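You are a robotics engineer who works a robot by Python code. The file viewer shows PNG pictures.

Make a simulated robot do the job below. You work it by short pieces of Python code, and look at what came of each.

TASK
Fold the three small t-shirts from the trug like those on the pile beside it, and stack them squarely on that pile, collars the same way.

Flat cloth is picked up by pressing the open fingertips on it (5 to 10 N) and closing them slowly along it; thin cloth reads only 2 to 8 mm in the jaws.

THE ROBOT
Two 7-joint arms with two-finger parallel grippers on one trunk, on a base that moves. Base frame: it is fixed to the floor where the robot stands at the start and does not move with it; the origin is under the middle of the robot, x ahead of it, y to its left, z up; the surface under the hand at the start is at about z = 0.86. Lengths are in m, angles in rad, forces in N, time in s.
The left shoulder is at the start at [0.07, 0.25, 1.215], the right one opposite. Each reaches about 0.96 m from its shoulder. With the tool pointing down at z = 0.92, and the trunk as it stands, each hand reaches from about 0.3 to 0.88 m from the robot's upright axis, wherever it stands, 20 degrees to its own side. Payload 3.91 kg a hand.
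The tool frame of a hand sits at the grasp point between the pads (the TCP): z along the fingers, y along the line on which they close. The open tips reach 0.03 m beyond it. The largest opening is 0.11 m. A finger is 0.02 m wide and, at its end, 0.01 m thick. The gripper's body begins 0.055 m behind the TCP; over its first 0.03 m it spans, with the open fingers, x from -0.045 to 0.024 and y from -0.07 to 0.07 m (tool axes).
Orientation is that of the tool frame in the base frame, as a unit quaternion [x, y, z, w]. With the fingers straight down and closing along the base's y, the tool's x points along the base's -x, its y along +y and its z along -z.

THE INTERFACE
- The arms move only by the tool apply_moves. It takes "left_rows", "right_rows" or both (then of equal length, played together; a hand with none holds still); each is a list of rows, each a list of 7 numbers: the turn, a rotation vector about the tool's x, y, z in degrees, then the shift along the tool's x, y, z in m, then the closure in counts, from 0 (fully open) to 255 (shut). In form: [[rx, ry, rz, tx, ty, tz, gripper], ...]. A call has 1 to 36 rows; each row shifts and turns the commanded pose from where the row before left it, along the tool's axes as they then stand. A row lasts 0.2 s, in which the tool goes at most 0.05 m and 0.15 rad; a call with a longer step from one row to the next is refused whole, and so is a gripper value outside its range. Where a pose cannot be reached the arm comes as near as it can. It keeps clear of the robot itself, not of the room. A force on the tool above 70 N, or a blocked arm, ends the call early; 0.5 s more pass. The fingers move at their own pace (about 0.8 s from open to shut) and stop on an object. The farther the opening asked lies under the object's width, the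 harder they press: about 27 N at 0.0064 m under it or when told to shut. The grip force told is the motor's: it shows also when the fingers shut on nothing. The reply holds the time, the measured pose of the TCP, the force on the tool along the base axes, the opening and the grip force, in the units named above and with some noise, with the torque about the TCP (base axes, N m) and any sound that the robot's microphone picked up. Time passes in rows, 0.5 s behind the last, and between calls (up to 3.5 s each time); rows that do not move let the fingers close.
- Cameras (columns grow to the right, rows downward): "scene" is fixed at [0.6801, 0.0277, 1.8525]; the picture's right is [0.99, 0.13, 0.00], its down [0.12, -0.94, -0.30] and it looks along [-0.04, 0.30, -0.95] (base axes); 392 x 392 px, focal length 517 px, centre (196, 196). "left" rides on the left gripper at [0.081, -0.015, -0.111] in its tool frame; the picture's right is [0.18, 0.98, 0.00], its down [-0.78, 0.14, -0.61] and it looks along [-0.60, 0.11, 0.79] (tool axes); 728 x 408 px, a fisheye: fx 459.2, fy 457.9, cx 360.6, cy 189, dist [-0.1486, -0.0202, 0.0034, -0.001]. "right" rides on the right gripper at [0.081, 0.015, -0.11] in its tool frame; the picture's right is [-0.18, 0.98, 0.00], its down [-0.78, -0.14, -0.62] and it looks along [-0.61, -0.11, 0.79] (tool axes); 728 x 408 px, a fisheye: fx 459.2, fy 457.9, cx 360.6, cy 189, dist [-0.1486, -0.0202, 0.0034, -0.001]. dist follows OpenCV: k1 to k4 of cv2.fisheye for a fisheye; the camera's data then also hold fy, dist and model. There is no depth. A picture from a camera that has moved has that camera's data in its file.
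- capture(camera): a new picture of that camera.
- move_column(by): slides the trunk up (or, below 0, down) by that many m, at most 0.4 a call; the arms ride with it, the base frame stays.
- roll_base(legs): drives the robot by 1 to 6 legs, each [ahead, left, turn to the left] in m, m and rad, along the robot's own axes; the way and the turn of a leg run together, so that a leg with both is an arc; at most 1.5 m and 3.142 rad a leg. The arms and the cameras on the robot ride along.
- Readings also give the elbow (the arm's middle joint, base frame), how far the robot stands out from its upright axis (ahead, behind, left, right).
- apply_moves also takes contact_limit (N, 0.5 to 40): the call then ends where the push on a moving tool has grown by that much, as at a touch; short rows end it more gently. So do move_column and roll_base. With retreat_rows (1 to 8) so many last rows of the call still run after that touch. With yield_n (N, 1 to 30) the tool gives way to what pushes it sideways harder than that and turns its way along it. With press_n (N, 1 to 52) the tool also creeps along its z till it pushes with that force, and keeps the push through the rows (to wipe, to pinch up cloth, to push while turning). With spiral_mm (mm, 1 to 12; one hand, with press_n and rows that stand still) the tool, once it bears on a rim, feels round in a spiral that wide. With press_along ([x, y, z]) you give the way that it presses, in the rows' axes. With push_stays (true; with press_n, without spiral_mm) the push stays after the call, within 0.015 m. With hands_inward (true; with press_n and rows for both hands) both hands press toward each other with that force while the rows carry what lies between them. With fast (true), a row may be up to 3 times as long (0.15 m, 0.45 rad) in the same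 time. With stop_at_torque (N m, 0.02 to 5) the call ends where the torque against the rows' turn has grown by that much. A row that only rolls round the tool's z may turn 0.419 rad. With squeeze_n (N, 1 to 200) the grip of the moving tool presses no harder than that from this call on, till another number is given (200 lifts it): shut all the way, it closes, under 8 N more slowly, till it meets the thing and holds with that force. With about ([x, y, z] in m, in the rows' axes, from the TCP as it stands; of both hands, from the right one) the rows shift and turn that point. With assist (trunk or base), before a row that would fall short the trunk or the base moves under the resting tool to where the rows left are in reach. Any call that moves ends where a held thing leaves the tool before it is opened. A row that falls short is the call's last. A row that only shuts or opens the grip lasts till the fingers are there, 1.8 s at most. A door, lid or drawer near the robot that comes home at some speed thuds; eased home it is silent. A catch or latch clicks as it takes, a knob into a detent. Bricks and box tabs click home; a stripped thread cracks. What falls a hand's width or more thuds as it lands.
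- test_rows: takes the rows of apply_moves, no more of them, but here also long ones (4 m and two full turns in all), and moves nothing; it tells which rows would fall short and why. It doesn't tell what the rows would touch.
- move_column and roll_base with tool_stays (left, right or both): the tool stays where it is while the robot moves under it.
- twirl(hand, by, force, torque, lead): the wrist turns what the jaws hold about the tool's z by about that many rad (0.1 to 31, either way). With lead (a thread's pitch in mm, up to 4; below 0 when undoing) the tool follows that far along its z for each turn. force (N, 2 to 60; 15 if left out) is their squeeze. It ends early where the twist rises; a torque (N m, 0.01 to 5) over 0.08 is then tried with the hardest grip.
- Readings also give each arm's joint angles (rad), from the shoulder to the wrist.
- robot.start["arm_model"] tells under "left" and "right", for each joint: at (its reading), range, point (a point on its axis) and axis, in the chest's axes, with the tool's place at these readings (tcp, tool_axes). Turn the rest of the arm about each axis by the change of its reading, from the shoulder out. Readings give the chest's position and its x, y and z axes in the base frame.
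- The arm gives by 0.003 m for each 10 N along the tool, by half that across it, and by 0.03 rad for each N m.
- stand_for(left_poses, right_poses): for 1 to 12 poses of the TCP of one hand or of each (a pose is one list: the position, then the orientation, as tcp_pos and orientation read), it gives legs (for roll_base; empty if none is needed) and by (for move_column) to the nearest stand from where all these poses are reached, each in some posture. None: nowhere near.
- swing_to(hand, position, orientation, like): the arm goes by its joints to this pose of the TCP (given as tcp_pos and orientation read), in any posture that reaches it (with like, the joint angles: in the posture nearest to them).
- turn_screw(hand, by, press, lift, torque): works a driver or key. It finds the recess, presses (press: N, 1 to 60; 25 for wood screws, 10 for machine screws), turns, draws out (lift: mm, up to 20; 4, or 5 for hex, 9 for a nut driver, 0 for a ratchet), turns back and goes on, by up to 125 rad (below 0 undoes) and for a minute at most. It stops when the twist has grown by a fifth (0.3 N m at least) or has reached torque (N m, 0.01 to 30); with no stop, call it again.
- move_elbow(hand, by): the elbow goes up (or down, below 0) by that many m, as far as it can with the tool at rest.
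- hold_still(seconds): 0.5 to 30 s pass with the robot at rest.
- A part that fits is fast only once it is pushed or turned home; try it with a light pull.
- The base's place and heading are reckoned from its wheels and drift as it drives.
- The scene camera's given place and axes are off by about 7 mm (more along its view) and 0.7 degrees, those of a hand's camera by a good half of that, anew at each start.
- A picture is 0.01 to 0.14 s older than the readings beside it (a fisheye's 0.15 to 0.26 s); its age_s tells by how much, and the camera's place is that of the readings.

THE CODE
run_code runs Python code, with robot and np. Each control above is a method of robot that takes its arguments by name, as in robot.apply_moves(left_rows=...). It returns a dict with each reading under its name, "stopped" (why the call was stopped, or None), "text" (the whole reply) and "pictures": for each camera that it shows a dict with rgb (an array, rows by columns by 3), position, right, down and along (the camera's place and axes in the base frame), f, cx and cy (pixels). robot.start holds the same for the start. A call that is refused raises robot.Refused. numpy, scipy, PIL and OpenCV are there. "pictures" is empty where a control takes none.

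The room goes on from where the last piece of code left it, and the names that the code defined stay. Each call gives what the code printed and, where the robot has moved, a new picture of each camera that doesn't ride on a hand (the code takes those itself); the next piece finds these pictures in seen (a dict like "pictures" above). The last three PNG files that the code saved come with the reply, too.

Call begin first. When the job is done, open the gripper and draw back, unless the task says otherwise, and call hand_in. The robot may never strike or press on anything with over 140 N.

Request:
begin()

```text
The code runs in /workdir/runs/start0.
time_s: 0.0
left_tcp_pos: [0.4474, 0.3801, 1.1931]
left_orientation: [0.0, 1.0, 0.0, -0.001]
left_wrist_force: [-0.5, 0.2, -0.3]
left_moment: [-0.02, 0.01, 0.03]
left_finger_gap: 0.1099
left_grasp_force: 0.0
left_joint angles: [-0.243, 2.112, 0.443, 2.066, 2.103, -1.454, 0.651]
left_elbow: [0.1387, 0.5868, 1.4184]
right_tcp_pos: [0.5647, -0.1187, 1.2126]
right_orientation: [0.0, 1.0, -0.001, -0.002]
right_wrist_force: [0.5, 1.3, 0.5]
right_moment: [0.01, 0.0, 0.0]
right_finger_gap: 0.1099
right_grasp_force: 0.0
right_joint angles: [1.726, 0.532, -1.281, 1.688, -1.388, 1.916, -1.936]
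right_elbow: [0.4196, -0.4384, 1.277]
trunk travel left (down, up): [-0.65, 0.29]
robot x, y, heading: [-0.0025, -0.0005, -0.002]
stands out: [0.616, 0.29, 0.677, 0.514]
chest position: [0.0035, 0.0014, 1.2148]
chest axes: [[1.0, 0.0, -0.0034], [0.0, 1.0, -0.0009], [0.0034, 0.0009, 1.0]]
at 0 s; pictures: scene
```

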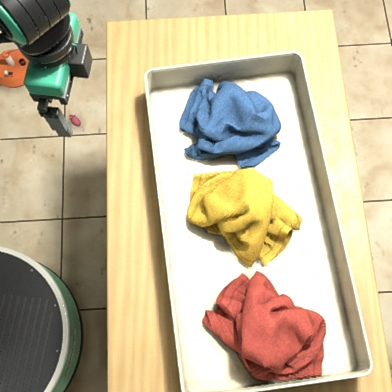

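```python
from PIL import Image
import json
print({k:(v if k not in('pictures',) else list(v.keys())) for k,v in robot.start.items() if k!='text'})
def save(p,name,scale=1):
    im=Image.fromarray(np.asarray(p['rgb']).astype(np.uint8))
    if scale!=1: im=im.resize((int(im.width*scale),int(im.height*scale)),Image.LANCZOS)
    im.save(name)
r=robot.capture(camera='left'); pl=r['pictures']['left']; save(pl,'l.png',1.5)
r=robot.capture(camera='right'); pr=r['pictures']['right']; save(pr,'r.png',1.5)
r=robot.capture(camera='scene'); ps=r['pictures']['scene']; save(ps,'s.png',2.5)
for p in (pl,pr,ps): print({k:v for k,v in p.items() if k!='rgb'})
print(r['text'])
```

```text
{'stopped': None, 'time_s': 0.0, 'left_tcp_pos': [0.4474, 0.3801, 1.1931], 'left_orientation': [0.0, 1.0, 0.0, -0.001], 'left_wrist_force': [-0.5, 0.2, -0.3], 'left_moment': [-0.02, 0.01, 0.03], 'left_finger_gap': 0.1099, 'left_grasp_force': 0.0, 'left_joint angles': [-0.243, 2.112, 0.443, 2.066, 2.103, -1.454, 0.651], 'left_elbow': [0.1387, 0.5868, 1.4184], 'right_tcp_pos': [0.5647, -0.1187, 1.2126], 'right_orientation': [0.0, 1.0, -0.001, -0.002], 'right_wrist_force': [0.5, 1.3, 0.5], 'right_moment': [0.01, 0.0, 0.0], 'right_finger_gap': 0.1099, 'right_grasp_force': 0.0, 'right_joint angles': [1.726, 0.532, -1.281, 1.688, -1.388, 1.916, -1.936], 'right_elbow': [0.4196, -0.4384, 1.277], 'trunk travel left (down, up)': [-0.65, 0.29], 'robot x, y, heading': [-0.0025, -0.0005, -0.002], 'stands out': [0.616, 0.29, 0.677, 0.514], 'chest position': [0.0035, 0.0014, 1.2148], 'chest axes': [[1.0, 0.0, -0.0034], [0.0, 1.0, -0.0009], [0.0034, 0.0009, 1.0]], 'pictures': ['scene', 'right', 'left'], 'arm_model': {'left': {'at': [-0.24295, 2.11202, 0.44296, 2.0663, 2.10347, -1.45334, 0.65171], 'range': [[-1.15192, 2.96706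], [-0.40143, 2.56563], [-2.56563, 2.56563], [0.03491, 2.51327], [-2.86234, 2.86234], [-2.00713, 2.00713], [-3.00197, 3.00197]], 'point': [[0.0658, 0.1733, 0.0007], [0.0658, 0.2489, 0.0008], [0.0805, 0.3517, 0.0609], [0.134, 0.5872, 0.2041], [0.239, 0.5289, 0.2009], [0.4379, 0.3775, 0.1725], [0.4382, 0.3776, 0.1175]], 'axis': [[0.0, -1.0, -0.0009], [0.9715, 0.0002, -0.2372], [-0.1222, -0.8567, -0.5012], [0.2327, 0.4662, -0.8535], [-0.7907, 0.6016, 0.113], [-0.6059, -0.7955, -0.0048], [-0.0063, -0.0012, 1.0]], 'slides': [False, False, False, False, False, False, False], 'tcp': [0.4391, 0.3778, -0.0175], 'tool_axes': [[-1.0, -0.0007, -0.0063], [-0.0007, 1.0, 0.0012], [0.0063, 0.0012, -1.0]]}, 'right': {'at': [1.72596, 0.53267, -1.28107, 1.68791, -1.38719, 1.9162, -1.93487], 'range': [[-1.15192, 2.96706], [-0.40143, 2.56563], [-2.56563, 2.56563], [0.03491, 2.51327], [-2.86234, 2.86234], [-2.00713, 2.00713], [-3.00197, 3.00197]], 'point': [[0.0658, -0.1755, 0.0004], [0.0658, -0.2511, 0.0003], [0.1679, -0.312, 0.0166], [0.4148, -0.4378, 0.0618], [0.4722, -0.3419, 0.1057], [0.556, -0.1207, 0.1916], [0.5563, -0.1207, 0.1366]], 'axis': [[0.0, -1.0, -0.0009], [0.1579, 0.0009, -0.9874], [0.8506, -0.508, 0.1356], [-0.2946, -0.2469, 0.9232], [0.3331, 0.879, 0.3413], [-0.9344, 0.3561, -0.0052], [0.0059, 0.0008, -1.0]], 'slides': [False, False, False, False, False, False, False], 'tcp': [0.5571, -0.1206, 0.0016], 'tool_axes': [[-1.0, 0.0001, -0.0059], [0.0001, 1.0, 0.0008], [0.0059, 0.0008, -1.0]]}}}
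{'position': array([0.3677, 0.3649, 1.3031]), 'right': array([-1.771e-01,  9.842e-01,  7.000e-04]), 'down': array([0.7766, 0.1393, 0.6145]), 'along': array([ 0.6046,  0.1093, -0.7889]), 'f': 459.2, 'cx': 360.6, 'cy': 189.0, 'fy': 457.9, 'dist': array([-0.1486, -0.0202,  0.0034, -0.001 ]), 'model': 'fisheye', 'age_s': 0.213}
{'position': array([ 0.4849, -0.1044,  1.3232]), 'right': array([ 0.1774,  0.9842, -0.0013]), 'down': array([ 0.7768, -0.1392,  0.6142]), 'along': array([ 0.6043, -0.11  , -0.7892]), 'f': 459.2, 'cx': 360.6, 'cy': 189.0, 'fy': 457.9, 'dist': array([-0.1486, -0.0202,  0.0034, -0.001 ]), 'model': 'fisheye', 'age_s': 0.234}
{'position': array([0.6801, 0.0277, 1.8525]), 'right': array([0.9915, 0.1302, 0.    ]), 'down': array([ 0.124 , -0.9448, -0.3031]), 'along': array([-0.0395,  0.3005, -0.953 ]), 'f': 516.9, 'cx': 196.0, 'cy': 196.0, 'age_s': 0.058}
taken
at 0 s; pictures: l.png, r.png, s.png
```

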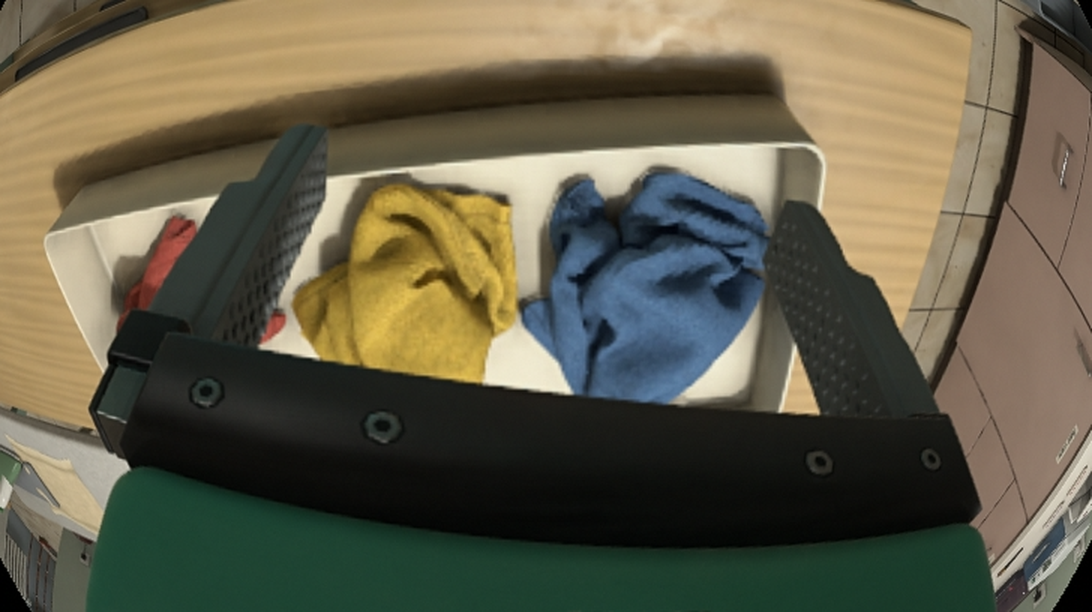

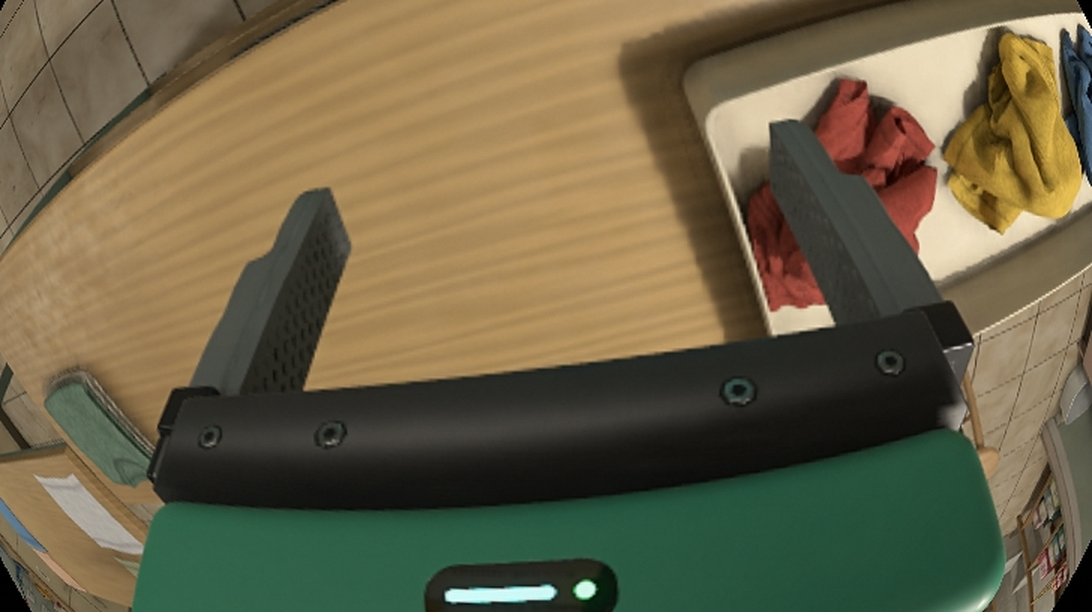

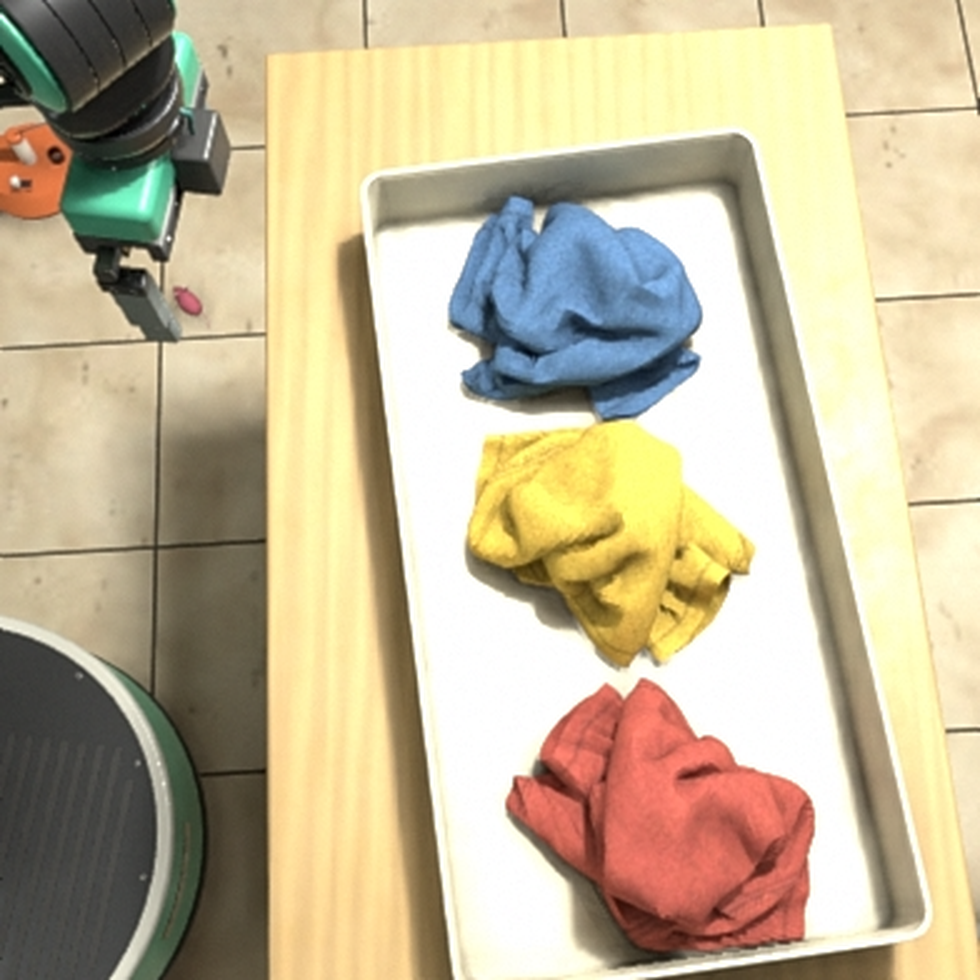

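```python
import time, cv2
from scipy.spatial.transform import Rotation as Rot
LIB=r'''
import numpy as np, cv2, time
from PIL import Image, ImageDraw
from scipy.spatial.transform import Rotation as Rot
def save(p,name,scale=1,rot=False):
    a=np.asarray(p['rgb'] if isinstance(p,dict) else p).astype(np.uint8)
    if rot: a=a[::-1,::-1]
    im=Image.fromarray(np.ascontiguousarray(a))
    if scale!=1: im=im.resize((int(im.width*scale),int(im.height*scale)),Image.LANCZOS)
    im.save(name)
def proj(p,P):
    P=np.asarray(P,float); d=P-np.asarray(p['position'])
    x=d@np.asarray(p['right']); y=d@np.asarray(p['down']); z=d@np.asarray(p['along'])
    if p.get('model')=='fisheye':
        r=np.hypot(x,y)+1e-12; th=np.arctan2(r,z); k=p['dist']
        td=th*(1+k[0]*th**2+k[1]*th**4+k[2]*th**6+k[3]*th**8)
        u=p['f']*td*x/r+p['cx']; v=p['fy']*td*y/r+p['cy']
        bad=th>1.3
        u=np.where(bad,-1e4,u); v=np.where(bad,-1e4,v)
    else:
        u=p['f']*x/z+p['cx']; v=p['f']*y/z+p['cy']
    return np.stack([u,v],-1)
def ray(p,u,v):
    if p.get('model')=='fisheye':
        a=(u-p['cx'])/p['f']; b=(v-p['cy'])/p['fy']; td=np.hypot(a,b)+1e-12; k=p['dist']
        ths=np.linspace(0,1.33,2000); tds=ths*(1+k[0]*ths**2+k[1]*ths**4+k[2]*ths**6+k[3]*ths**8)
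        n=np.argmax(tds); th=np.interp(td,tds[:n+1],ths[:n+1])
        x=np.sin(th)*a/td; y=np.sin(th)*b/td; z=np.cos(th)
    else:
        x=(u-p['cx'])/p['f']; y=(v-p['cy'])/p['f']; z=1.0
    d=x*np.asarray(p['right'])+y*np.asarray(p['down'])+z*np.asarray(p['along'])
    return d/np.linalg.norm(d)
def hit(p,u,v,z):
    d=ray(p,u,v); o=np.asarray(p['position']); t=(z-o[2])/d[2]; return o+t*d
def tri(obs):
    A=np.zeros((3,3)); b=np.zeros(3)
    for p,u,v in obs:
        d=ray(p,u,v); M=np.eye(3)-np.outer(d,d); A+=M; b+=M@np.asarray(p['position'])
    X=np.linalg.solve(A,b)
    res=[np.linalg.norm(np.cross(X-np.asarray(p['position']),ray(p,u,v))) for p,u,v in obs]
    return X,res
def ortho(p,x0,x1,y0,y1,z,res=0.001):
    # picture: up = +x, left = +y
    xs=np.arange(x1,x0,-res); ys=np.arange(y1,y0,-res)
    X,Y=np.meshgrid(xs,ys,indexing='ij'); P=np.stack([X,Y,np.full_like(X,z)],-1)
    uv=proj(p,P).astype(np.float32)
    return cv2.remap(np.ascontiguousarray(np.asarray(p['rgb']).astype(np.uint8)),uv[...,0],uv[...,1],cv2.INTER_CUBIC,borderValue=0)
def grid(img,x0,x1,y0,y1,res=0.001,step=0.05,marks=(),lines=True):
    im=Image.fromarray(img).convert('RGB'); d=ImageDraw.Draw(im,'RGBA')
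    for x in np.arange(np.ceil(x0/step-1e-6)*step,x1,step):
        r=(x1-x)/res; d.line([(0,r),(im.width if lines else 12,r)],fill=(255,255,255,70 if lines else 255)); d.text((2,r-11),'%.2f'%x,fill=(0,0,0,255)); d.text((1,r-12),'%.2f'%x,fill=(255,255,255,255))
    for y in np.arange(np.ceil(y0/step-1e-6)*step,y1,step):
        c=(y1-y)/res; d.line([(c,0),(c,im.height if lines else 12)],fill=(255,255,255,70 if lines else 255)); d.text((c+3,2),'%.2f'%y,fill=(0,0,0,255)); d.text((c+2,1),'%.2f'%y,fill=(255,255,255,255))
    for m in marks:
        r=(x1-m[0])/res; c=(y1-m[1])/res; d.ellipse([c-3,r-3,c+3,r+3],outline=(255,0,255,255),width=2)
    return im
def top(p,box,z,name,res=0.001,step=0.05,marks=(),lines=True):
    im=grid(ortho(p,*box,z,res),*box,res,step,marks,lines); im.save(name); return im
'''
open('lib.py','w').write(LIB); exec(LIB)
top(ps,(0.25,1.15,-0.15,0.85),0.86,'a.png',0.001)
top(pr,(0.2,1.3,-1.4,0.5),0.86,'b.png',0.0016,0.1)
```

```text
at 0 s; pictures: a.png, b.png
```

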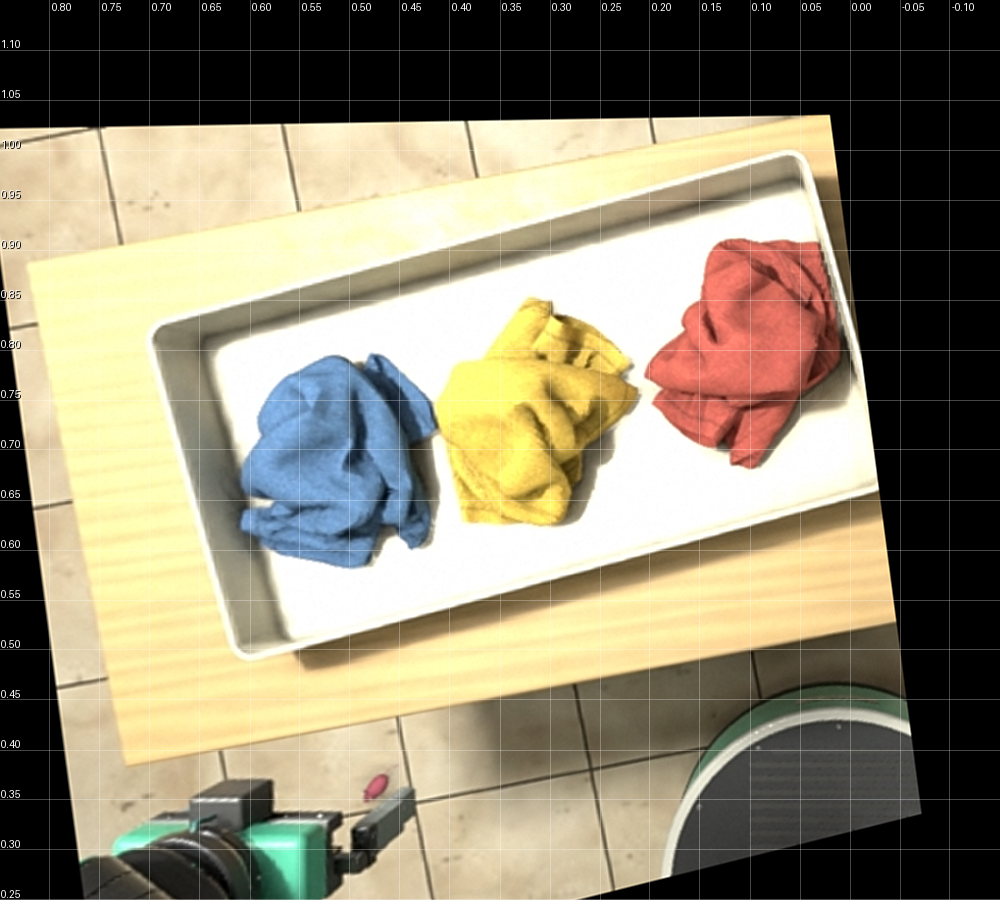

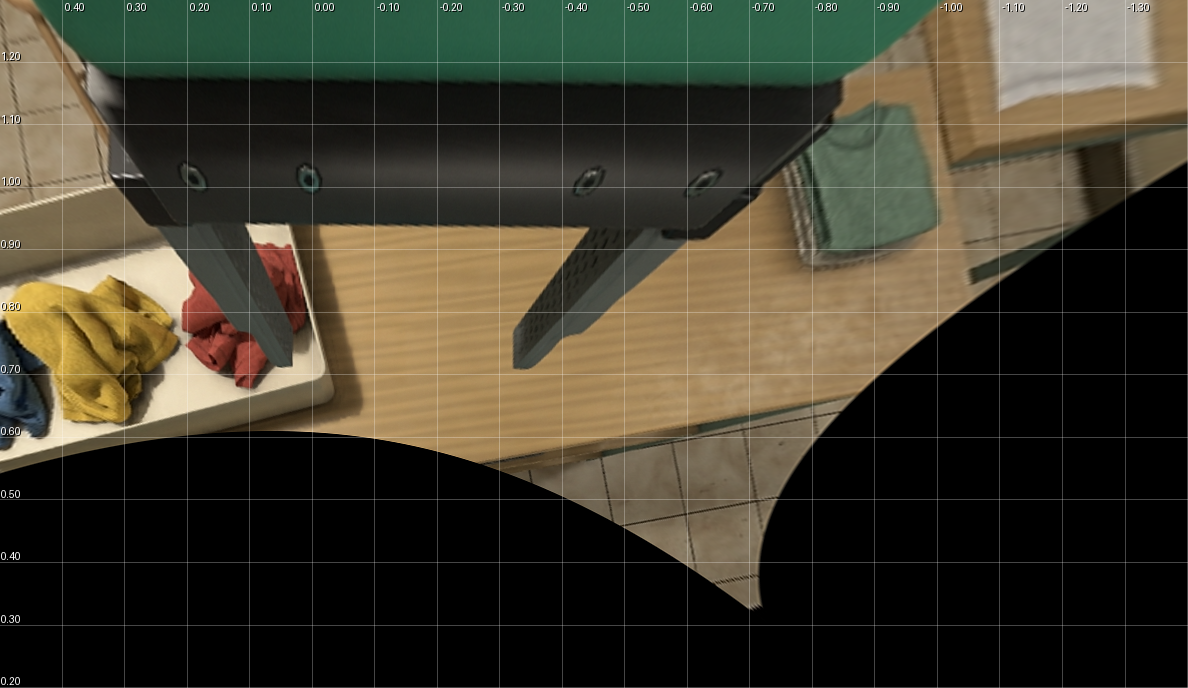

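```python
LIB2=r'''
S={'last':None,'grip':{'left':0,'right':0}}
def upd(r):
    if 'left_tcp_pos' in r: S['last']=r
    return r
def pose(h):
    r=S['last']; return np.array(r[h+'_tcp_pos']),Rot.from_quat(r[h+'_orientation'])
def brief(r=None):
    r=r or S['last']
    s='t=%.1f stopped=%s'%(r['time_s'],r.get('stopped'))
    for h in('left','right'):
        s+='\n %s p=%s q=%s F=%s gap=%.4f gf=%.1f'%(h[0],r[h+'_tcp_pos'],r[h+'_orientation'],r[h+'_wrist_force'],r[h+'_finger_gap'],r[h+'_grasp_force'])
    print(s)
R0=Rot.from_quat([0,1,0,0])
def down(yaw=0,pitch=0,roll=0):
    # degrees; yaw about base z; pitch>0: fingers lean forward (along the yawed +x); roll>0: fingers lean to the yawed +y
    return Rot.from_euler('z',yaw,degrees=True)*Rot.from_euler('y',-pitch,degrees=True)*Rot.from_euler('x',roll,degrees=True)*R0
def rows_from(p0,r0,poses,grips):
    rows=[]; p,r=p0,r0
    for (q,s),g in zip(poses,grips):
        rows.append([float(v) for v in np.degrees((r.inv()*s).as_rotvec())]+[float(v) for v in r.inv().apply(q-p)]+[int(round(g))]); p,r=q,s
    return rows
def nsteps(p0,r0,p1,r1,step,rstep):
    return int(max(1,np.ceil(np.linalg.norm(p1-p0)/step),np.ceil((r0.inv()*r1).magnitude()/rstep)))
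def interp(p0,r0,p1,r1,n):
    rv=(r0.inv()*r1).as_rotvec()
    return [(p0+(p1-p0)*k/n,r0*Rot.from_rotvec(rv*k/n)) for k in range(1,n+1)]
def plan(L=None,R=None,step=0.04,rstep=0.13,gl=None,gr=None):
    # L,R: list of (pos,rot) waypoints (None keeps)
    W={'left':L,'right':R}; hs=[h for h in W if W[h] is not None]
    for h in hs:
        if isinstance(W[h],tuple): W[h]=[W[h]]
    cur={h:pose(h) for h in hs}; st=dict(cur); out={h:[] for h in hs}
    for i in range(len(W[hs[0]])):
        tg={}
        for h in hs:
            p,r=W[h][i]; tg[h]=(cur[h][0] if p is None else np.array(p,float),cur[h][1] if r is None else r)
        n=max(nsteps(*cur[h],*tg[h],step,rstep) for h in hs)
        for h in hs: out[h]+=interp(*cur[h],*tg[h],n); cur[h]=tg[h]
    G={'left':gl,'right':gr}
    return {h:rows_from(*st[h],out[h],[S['grip'][h] if G[h] is None else G[h]]*len(out[h])) for h in hs}
def play(rows,**kw):
    n=len(next(iter(rows.values()))); r=None
    for i in range(0,n,36):
        r=upd(robot.apply_moves(**{h+'_rows':rows[h][i:i+36] for h in rows},**kw))
        for h in rows: S['grip'][h]=rows[h][min(n,i+36)-1][6]
        if r['stopped']: print('STOPPED:',r['stopped']); break
    return r
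def test(rows):
    n=len(next(iter(rows.values())))
    r=robot.test_rows(**{h+'_rows':rows[h][:36] for h in rows}); return r['text']
def go(L=None,R=None,step=0.04,rstep=0.13,gl=None,gr=None,**kw):
    rows=plan(L,R,step,rstep,gl,gr); r=play(rows,**kw)
    for h,W in(('left',L),('right',R)):
        if W is None or r['stopped']: continue
        p,q=W if isinstance(W,tuple) else W[-1]
        e=0 if p is None else np.linalg.norm(pose(h)[0]-p); a=0 if q is None else (pose(h)[1].inv()*q).magnitude()
        if e>0.006 or a>0.05: print('SHORT',h,round(e,4),round(a,3),r['text'][:300])
    return r
def grip(l=None,r=None,n=1,**kw):
    rows={}
    if l is not None: rows['left']=[[0,0,0,0,0,0,int(l)]]*n
    if r is not None: rows['right']=[[0,0,0,0,0,0,int(r)]]*n
    return play(rows,**kw)
def cap(c):
    return robot.capture(camera=c)['pictures'][c]
'''
open('lib2.py','w').write(LIB2); exec(LIB2)
upd(robot.start)
rows=plan(R=([0.55,-0.35,1.28],down(-50,10)))
print(test(rows))
```

```text
every row is in reach
at 0 s; pictures: scene
```

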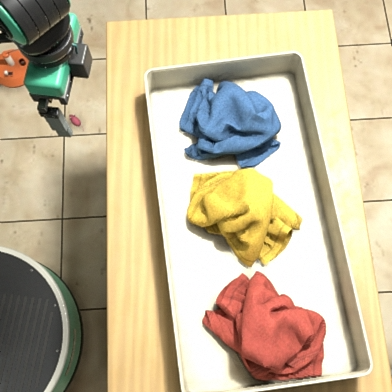

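```python
t0=time.time()
r=go(R=([0.55,-0.35,1.28],down(-50,10))); brief(); print(time.time()-t0)
p1=cap('right'); save(p1,'a.png',1.5,rot=True)
r=go(R=([0.35,-0.42,1.28],down(-100,5))); brief()
p2=cap('right'); save(p2,'b.png',1.5,rot=True)
print(r['text']); print(time.time()-t0)
```

```text
t=1.9 stopped=None
 l p=[0.4467, 0.3788, 1.1927] q=[0.0, 1.0, 0.0, -0.002] F=[-0.4, -0.7, 0.4] gap=0.1099 gf=0.1
 r p=[0.5496, -0.3513, 1.2789] q=[0.42, 0.903, -0.035, 0.081] F=[-0.2, -0.1, -0.3] gap=0.1099 gf=0.1
1.5768225193023682
t=4.0 stopped=None
 l p=[0.4479, 0.3781, 1.1925] q=[0.0, 1.0, 0.0, -0.002] F=[0.0, -0.2, 0.2] gap=0.1099 gf=0.0
 r p=[0.3541, -0.4174, 1.2807] q=[0.762, 0.645, -0.034, 0.029] F=[-0.3, 0.5, -0.3] gap=0.1099 gf=0.0
time_s: 4.0
left_tcp_pos: [0.4479, 0.3781, 1.1925]
left_orientation: [0.0, 1.0, 0.0, -0.002]
left_wrist_force: [0.0, -0.2, 0.2]
left_moment: [-0.01, 0.0, 0.01]
left_finger_gap: 0.1099
left_grasp_force: 0.0
left_joint angles: [-0.248, 2.115, 0.445, 2.059, 2.107, -1.454, 0.648]
left_elbow: [0.1419, 0.5869, 1.418]
right_tcp_pos: [0.3541, -0.4174, 1.2807]
right_orientation: [0.762, 0.645, -0.034, 0.029]
right_wrist_force: [-0.3, 0.5, -0.3]
right_moment: [-0.04, -0.01, 0.01]
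right_finger_gap: 0.1099
right_grasp_force: 0.0
right_joint angles: [2.957, 1.314, -2.306, 2.122, -1.038, 2.018, -0.628]
right_elbow: [0.1015, -0.6347, 1.3247]
right hand out of reach, approached as far as the arm can: row 7 (row 7: joint 1, 6 at its end (1 is at the shoulder); short by 0.003 m and 0.017 rad)
right joints allow a turn about the tool's z of: [3.491, -2.269]
trunk travel left (down, up): [-0.65, 0.29]
robot x, y, heading: [-0.0025, -0.0005, -0.002]
stands out: [0.503, 0.29, 0.675, 0.714]
chest position: [0.0029, -0.0002, 1.2133]
chest axes: [[1.0, 0.0, -0.0026], [0.0, 1.0, 0.0], [0.0026, 0.0, 1.0]]
11.512080430984497
at 4 s; pictures: scene, a.png, b.png
```

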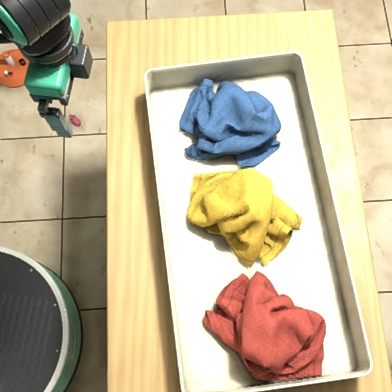

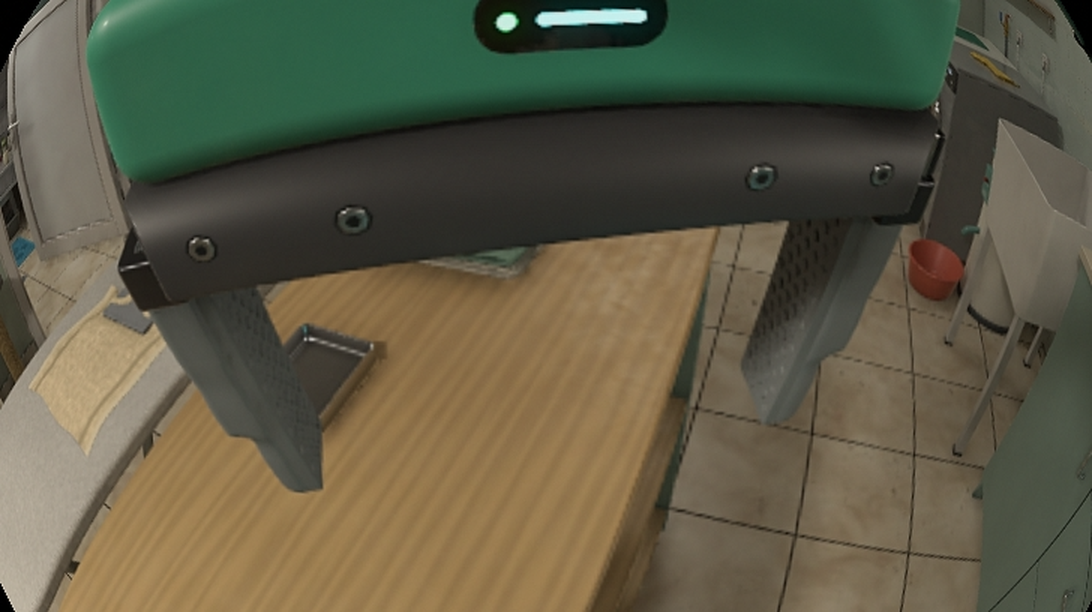

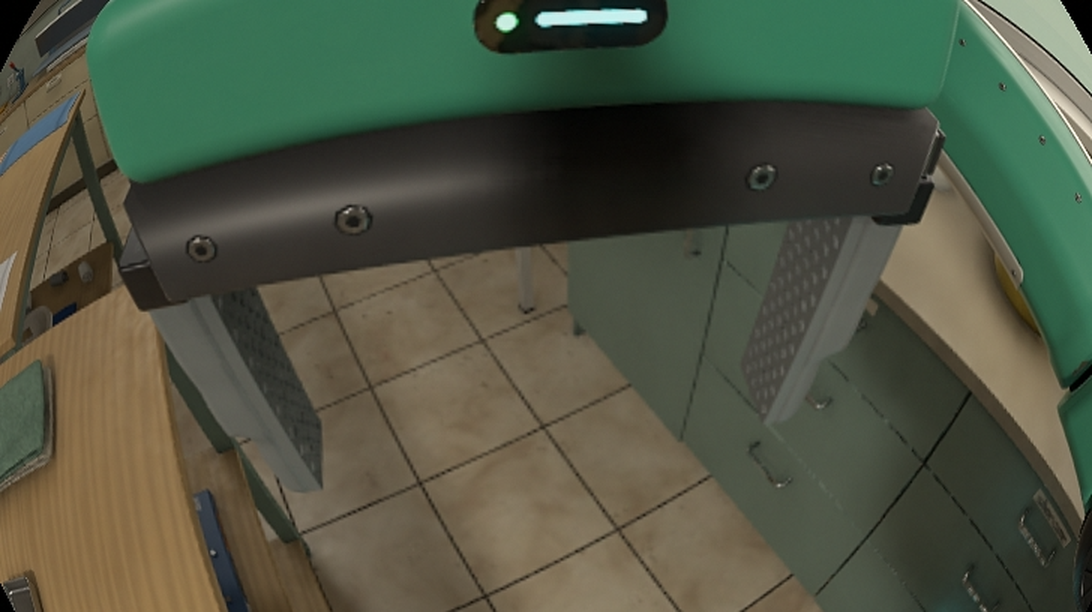

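```python
top(p2,(-0.8,1.2,-2.0,0.2),0.0,'a.png',0.0025,0.2)
top(p1,(0.3,1.4,-1.2,0.1),0.86,'b.png',0.0015,0.1)
r=go(R=([0.35,-0.42,1.28],down(-90,-20))); brief()
p3=cap('right'); save(p3,'c.png',1.5,rot=True)
```

```text
t=5.7 stopped=None
 l p=[0.4476, 0.3784, 1.194] q=[0.0, 1.0, 0.0, -0.002] F=[-0.6, 0.0, -0.8] gap=0.1099 gf=0.1
 r p=[0.347, -0.4206, 1.2794] q=[0.697, 0.695, 0.124, -0.125] F=[0.6, 0.0, 0.2] gap=0.1099 gf=0.0
at 6 s; pictures: scene, a.png, b.png, c.png
```

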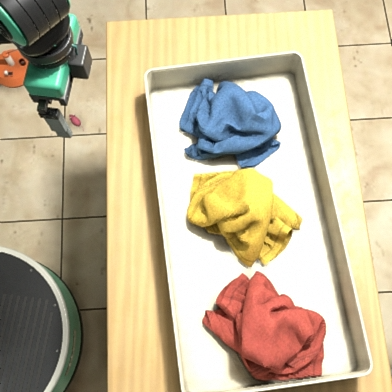

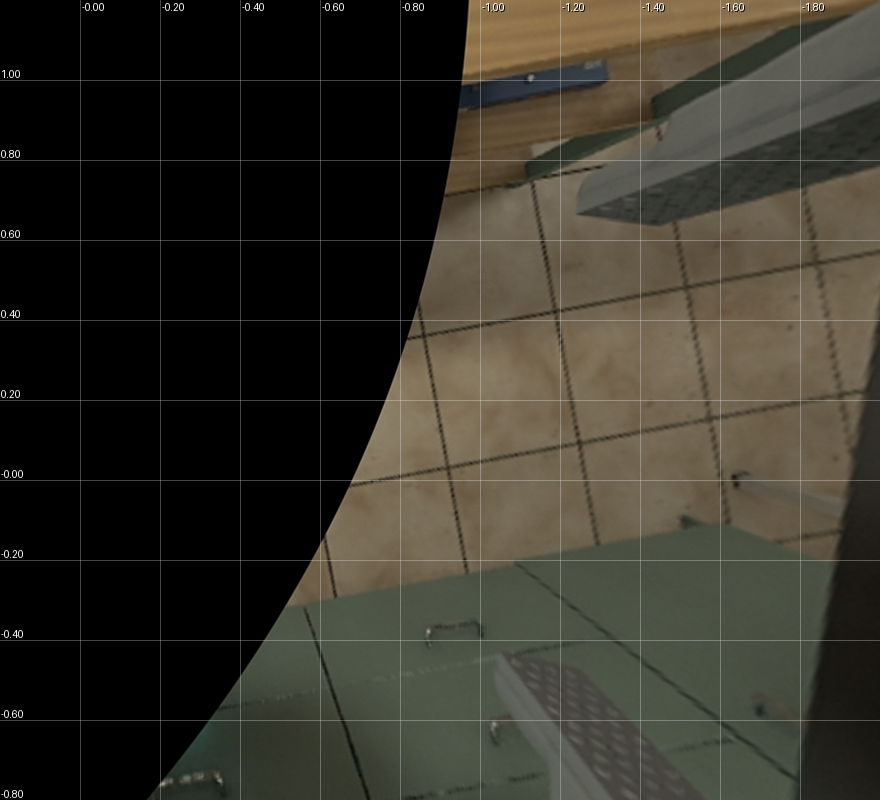

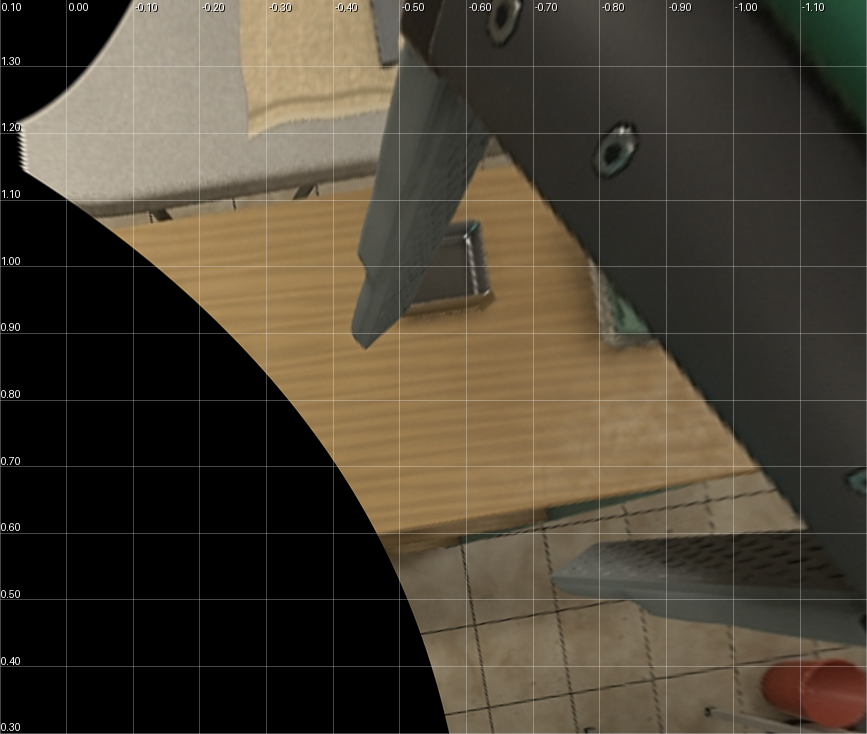

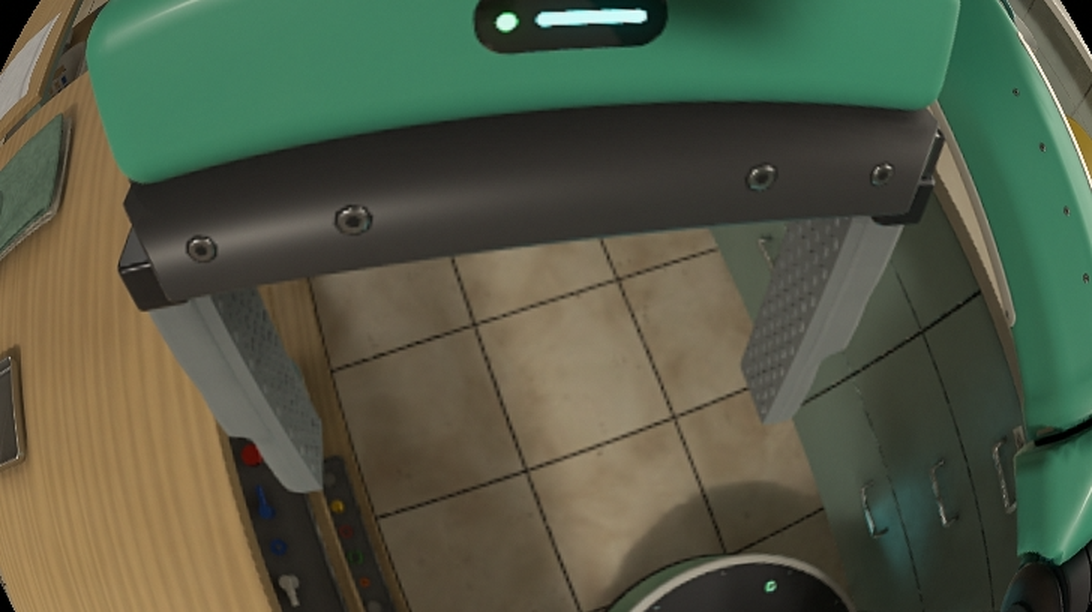

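```python
r=go(R=([0.5,-0.25,1.25],down(0,0))); brief()
LIB3=r'''
TH=np.radians(10.5); RT=Rot.from_euler('z',TH)   # table axes in the base frame
def pose(h):
    r=S['last']; return RT.inv().apply(np.array(r[h+'_tcp_pos'])),RT.inv()*Rot.from_quat(r[h+'_orientation'])
def force(h,r=None):
    r=r or S['last']; return RT.inv().apply(np.array(r[h+'_wrist_force']))
def toT(p):
    q=dict(p)
    for k in('position','right','down','along'): q[k]=RT.inv().apply(np.array(p[k],float))
    return q
def cap(c):
    return toT(robot.capture(camera=c)['pictures'][c])
def base():
    b=S['last']['robot x, y, heading']; p=RT.inv().apply([b[0],b[1],0]); return np.array([p[0],p[1],b[2]-TH])
def ypr(R):
    e=(R*R0.inv()).as_euler('ZYX',degrees=True); return np.round([e[0],-e[1],e[2]],1)
def brief(r=None):
    r=r or S['last']
    s='t=%.1f stopped=%s base=%s chest z=%.3f'%(r['time_s'],r.get('stopped'),np.round(base(),3),r['chest position'][2])
    for h in('left','right'):
        p,q=pose(h)
        s+='\n %s p=%s ypr=%s F=%s gap=%.4f gf=%.1f j=%s'%(h[0],np.round(p,4),ypr(q),np.round(force(h),1),r[h+'_finger_gap'],r[h+'_grasp_force'],np.round(r[h+'_joint angles'],2))
    print(s)
def drive(u,w,hd=0.0,**kw):
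    b=base(); d=np.array([u-b[0],w-b[1]]); c,s=np.cos(b[2]),np.sin(b[2])
    r=upd(robot.roll_base(legs=[[float(c*d[0]+s*d[1]),float(-s*d[0]+c*d[1]),float(hd-b[2])]],**kw))
    if r['stopped']: print('STOPPED',r['stopped'])
    return r
'''
open('lib3.py','w').write(LIB3); exec(LIB3)
r=upd(robot.roll_base(legs=[[0,0,float(TH+0.002)]])); brief()
r=drive(0.11,-0.75); brief(); print(r['text'])
```

```text
t=8.8 stopped=None
 l p=[0.4478, 0.3807, 1.1928] q=[0.0, 1.0, -0.001, -0.002] F=[-0.5, 0.0, -0.2] gap=0.1099 gf=0.1
 r p=[0.5009, -0.2479, 1.251] q=[-0.001, 1.0, -0.005, -0.001] F=[0.1, 0.6, 0.0] gap=0.1099 gf=0.1
t=10.0 stopped=None base=[ 0.002 -0.005  0.004] chest z=1.213
 l p=[0.447  0.3796 1.1927] ypr=[ 0.2 -0.   0. ] F=[0.2 0.8 0.6] gap=0.1099 gf=0.0 j=[-0.24  2.11  0.44  2.06  2.11 -1.46  0.65]
 r p=[ 0.5013 -0.2488  1.2498] ypr=[ 0.1  0.1 -0.4] F=[-0.3 -0.2 -0.5] gap=0.1099 gf=0.1 j=[ 2.35  0.86 -1.94  1.89 -1.04  1.65 -2.18]
t=13.9 stopped=None base=[ 0.109 -0.757  0.011] chest z=1.213
 l p=[ 0.5557 -0.3789  1.1951] ypr=[ 0.4 -0.1  0.1] F=[-0.3  0.7  0.4] gap=0.1099 gf=0.1 j=[-0.24  2.12  0.44  2.06  2.11 -1.46  0.65]
 r p=[ 0.6119 -1.0064  1.2501] ypr=[ 0.2  0.1 -0.2] F=[-0.4 -0.5  0. ] gap=0.1099 gf=0.0 j=[ 2.35  0.86 -1.94  1.89 -1.04  1.65 -2.18]
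time_s: 13.9
left_tcp_pos: [0.6154, -0.2713, 1.1951]
left_orientation: [-0.095, 0.995, 0.001, -0.001]
left_wrist_force: [-0.4, 0.6, 0.4]
left_moment: [0.0, 0.01, 0.02]
left_finger_gap: 0.1099
left_grasp_force: 0.1
left_joint angles: [-0.243, 2.115, 0.445, 2.061, 2.108, -1.457, 0.649]
left_elbow: [0.2711, -0.1205, 1.4174]
right_tcp_pos: [0.785, -0.878, 1.2501]
right_orientation: [-0.093, 0.996, -0.002, 0.001]
right_wrist_force: [-0.3, -0.6, 0.0]
right_moment: [0.08, 0.03, 0.01]
right_finger_gap: 0.1099
right_grasp_force: 0.0
right_joint angles: [2.354, 0.857, -1.944, 1.89, -1.037, 1.651, -2.182]
right_elbow: [0.6153, -1.2072, 1.4052]
trunk travel left (down, up): [-0.648, 0.292]
robot x, y, heading: [0.2446, -0.7243, 0.194]
stands out: [0.555, 0.29, 0.673, 0.623]
chest position: [0.2491, -0.725, 1.2126]
chest axes: [[0.9825, 0.1861, -0.0033], [-0.1861, 0.9825, 0.0014], [0.0035, -0.0008, 1.0]]
at 14 s; pictures: scene
```

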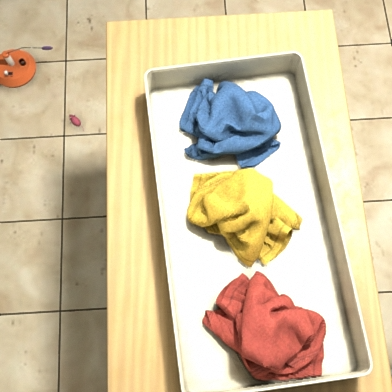

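```python
CAMOFF={'left':np.array([0.081,-0.015,-0.111]),'right':np.array([0.081,0.015,-0.11])}
def lookpose(h,target,dist,yaw=0,pitch=-25):
    R=down(yaw,pitch)
    a=np.radians(28); s=0.12 if h=='left' else -0.12
    d=np.array([-np.sin(a),s*0.5,np.cos(a)]); d/=np.linalg.norm(d)
    C=np.array(target)-dist*R.apply(d)
    return (C-R.apply(CAMOFF[h]),R)
P=lookpose('right',[0.81,-1.0,0.89],0.48,0,-15); print(P[0])
rows=plan(R=P); print(test(rows))
r=go(R=P); brief()
pa=cap('right'); save(pa,'a.png',1.5,rot=True)
top(pa,(0.6,1.05,-1.25,-0.7),0.89,'b.png',0.0006,0.05,lines=False)
```

```text
[ 0.75198723 -0.9862517   1.22964186]
every row is in reach
t=15.9 stopped=None base=[ 0.108 -0.756  0.011] chest z=1.214
 l p=[ 0.5549 -0.3761  1.1938] ypr=[ 0.3 -0.2 -0.2] F=[ 0.7 -0.  -0.2] gap=0.1099 gf=0.1 j=[-0.24  2.11  0.44  2.06  2.11 -1.46  0.65]
 r p=[ 0.7518 -0.9842  1.2299] ypr=[  0.2 -14.9  -0.3] F=[-0.3 -0.4  0.4] gap=0.1099 gf=0.1 j=[ 2.11  0.53 -1.97  1.25 -0.95  1.83 -2.48]
at 16 s; pictures: scene, a.png, b.png
```

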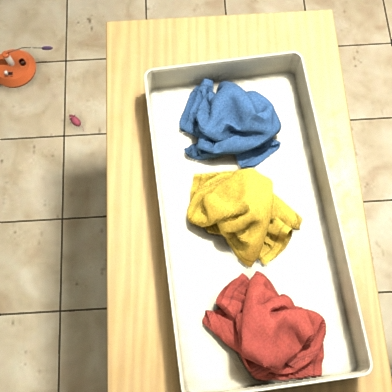

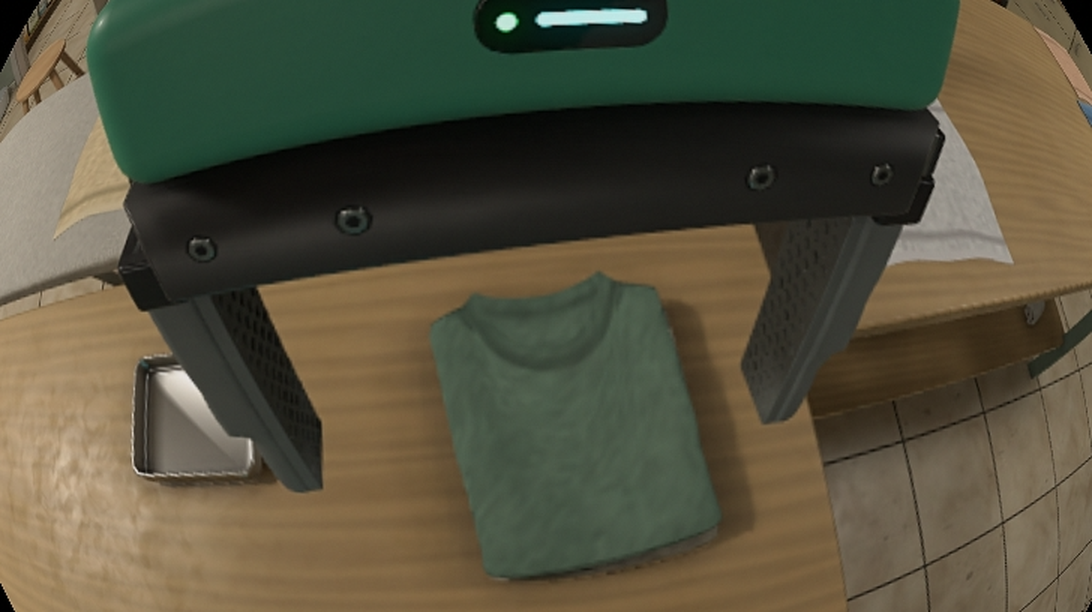

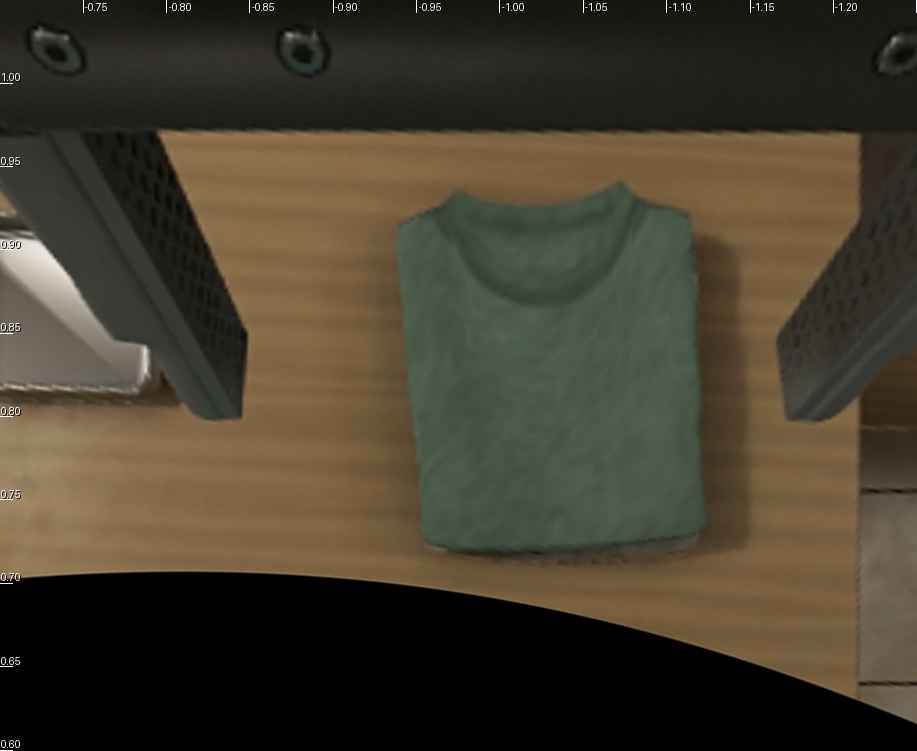

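```python
P=lookpose('right',[0.75,-1.03,0.89],0.30,0,25); print(P[0])
rows=plan(R=P); print(test(rows))
r=go(R=P); brief()
pb=cap('right'); save(pb,'a.png',1.5,rot=True)
P=lookpose('right',[0.82,-0.97,0.88],0.30,-70,25); print(P[0])
W=[([0.65,-0.9,1.08],down(-30,20)),P]
rows=plan(R=W); t=test(rows); print(t)
if 'every row' in t:
    r=go(R=W); brief()
    pc=cap('right'); save(pc,'b.png',1.5,rot=True)
```

```text
[ 0.63073839 -1.02703231  1.00475862]
every row is in reach
t=18.3 stopped=None base=[ 0.108 -0.756  0.011] chest z=1.214
 l p=[ 0.5551 -0.3767  1.1939] ypr=[ 0.3 -0.2 -0.1] F=[ 0.8 -0.4 -0.2] gap=0.1099 gf=0.1 j=[-0.24  2.11  0.44  2.06  2.11 -1.46  0.65]
 r p=[ 0.6293 -1.0264  1.0043] ypr=[-0.3 25.   0.3] F=[0.4 0.3 0.1] gap=0.1099 gf=0.1 j=[ 1.99  1.03 -2.17  2.25 -2.    1.11 -1.81]
[ 0.78199884 -0.85691574  0.99475862]
every row is in reach
t=21.0 stopped=None base=[ 0.108 -0.756  0.011] chest z=1.213
 l p=[ 0.5545 -0.3747  1.1927] ypr=[ 0.3 -0.2 -0.2] F=[ 0.4  0.7 -0.1] gap=0.1099 gf=0.0 j=[-0.24  2.11  0.44  2.06  2.11 -1.46  0.65]
 r p=[ 0.7839 -0.8563  0.9954] ypr=[-70.   25.2  -0.5] F=[ 0.6  0.5 -0.2] gap=0.1099 gf=0.0 j=[ 1.8   0.22 -2.04  1.4  -1.58  1.52 -0.78]
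at 21 s; pictures: scene, a.png, b.png
```

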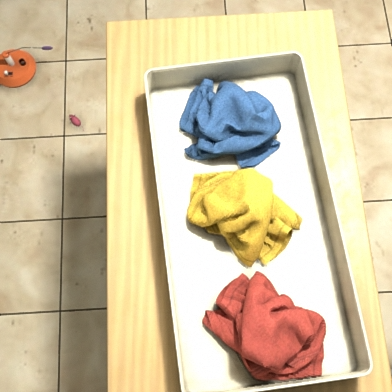

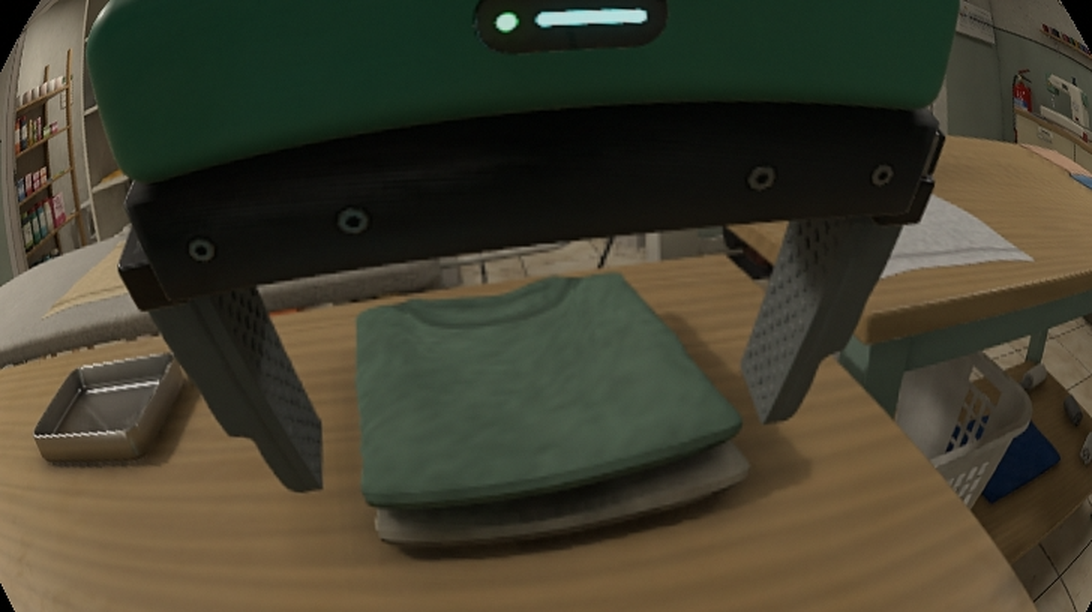

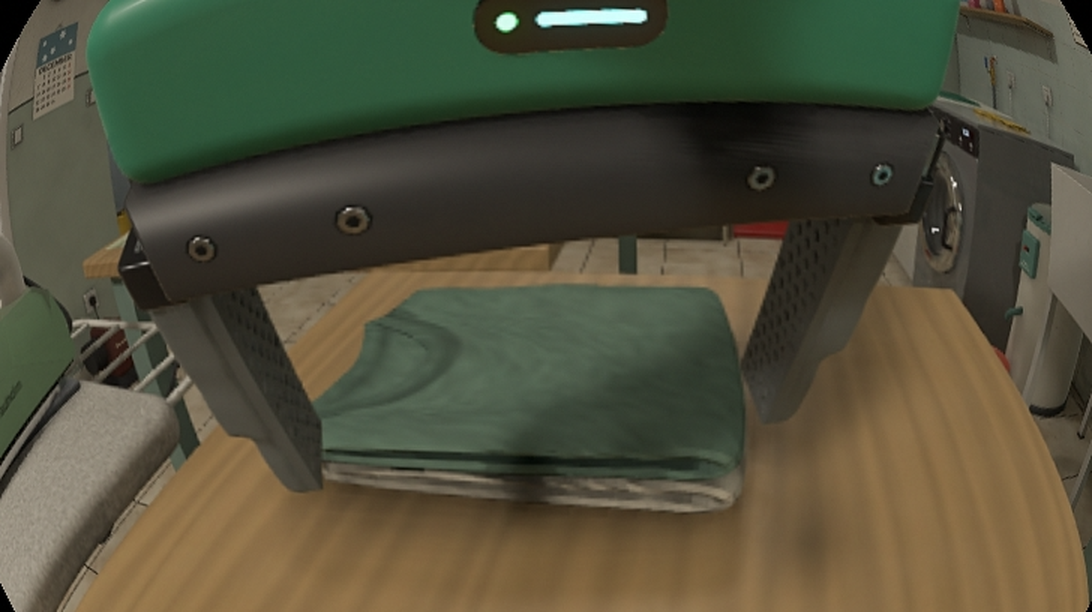

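```python
def crop(p,box,name,scale=4,rot=True,gain=1.0):
    a=np.asarray(p['rgb']).astype(float)*gain
    a=np.clip(a,0,255).astype(np.uint8)
    if rot: a=a[::-1,::-1]
    im=Image.fromarray(np.ascontiguousarray(a)).crop(box); im=im.resize((im.width*scale,im.height*scale),Image.BICUBIC); im.save(name)
def U(p,u,v,s=1.5,rot=True):
    # from the shown (rotated, scaled) picture to raw pixel
    u=(u+0.5)/s-0.5; v=(v+0.5)/s-0.5
    H,W=p['rgb'].shape[:2]
    return (p,W-1-u,H-1-v) if rot else (p,u,v)
crop(pc,(200,180,520,360),'a.png',4,gain=1.6)
crop(pb,(220,170,520,380),'b.png',4,gain=1.6)
print(tri([U(pa,487,574),U(pb,366,497),U(pc,742,460)]))
print(tri([U(pa,719,522),U(pb,740,422),U(pc,712,289)]))
print(tri([U(pa,657,288),U(pb,620,275),U(pc,418,291)]))
print(tri([U(pa,600,272),U(pb,565,277),U(pc,366,323)]))
print(tri([U(pa,431,328),U(pb,358,316)]))
```

```text
(array([ 0.72833071, -0.95451927,  0.88985899]), [np.float64(0.00282811632678947), np.float64(0.0027318776936491596), np.float64(0.002075336167279007)])
(array([ 0.73592232, -1.12126205,  0.89032613]), [np.float64(0.003513227242881736), np.float64(0.002560412278894622), np.float64(0.002992855662290942)])
(array([ 0.92395952, -1.11520962,  0.88735638]), [np.float64(0.002229143887653242), np.float64(0.000980126685331617), np.float64(0.00176485681933057)])
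(array([ 0.94663844, -1.07794745,  0.88174713]), [np.float64(0.0032209439117988465), np.float64(0.00337549041944139), np.float64(0.001813905112775423)])
(array([ 0.91090496, -0.93948286,  0.89277713]), [np.float64(0.0001280519419788964), np.float64(0.00012805194197919268)])
at 21 s; pictures: a.png, b.png
```

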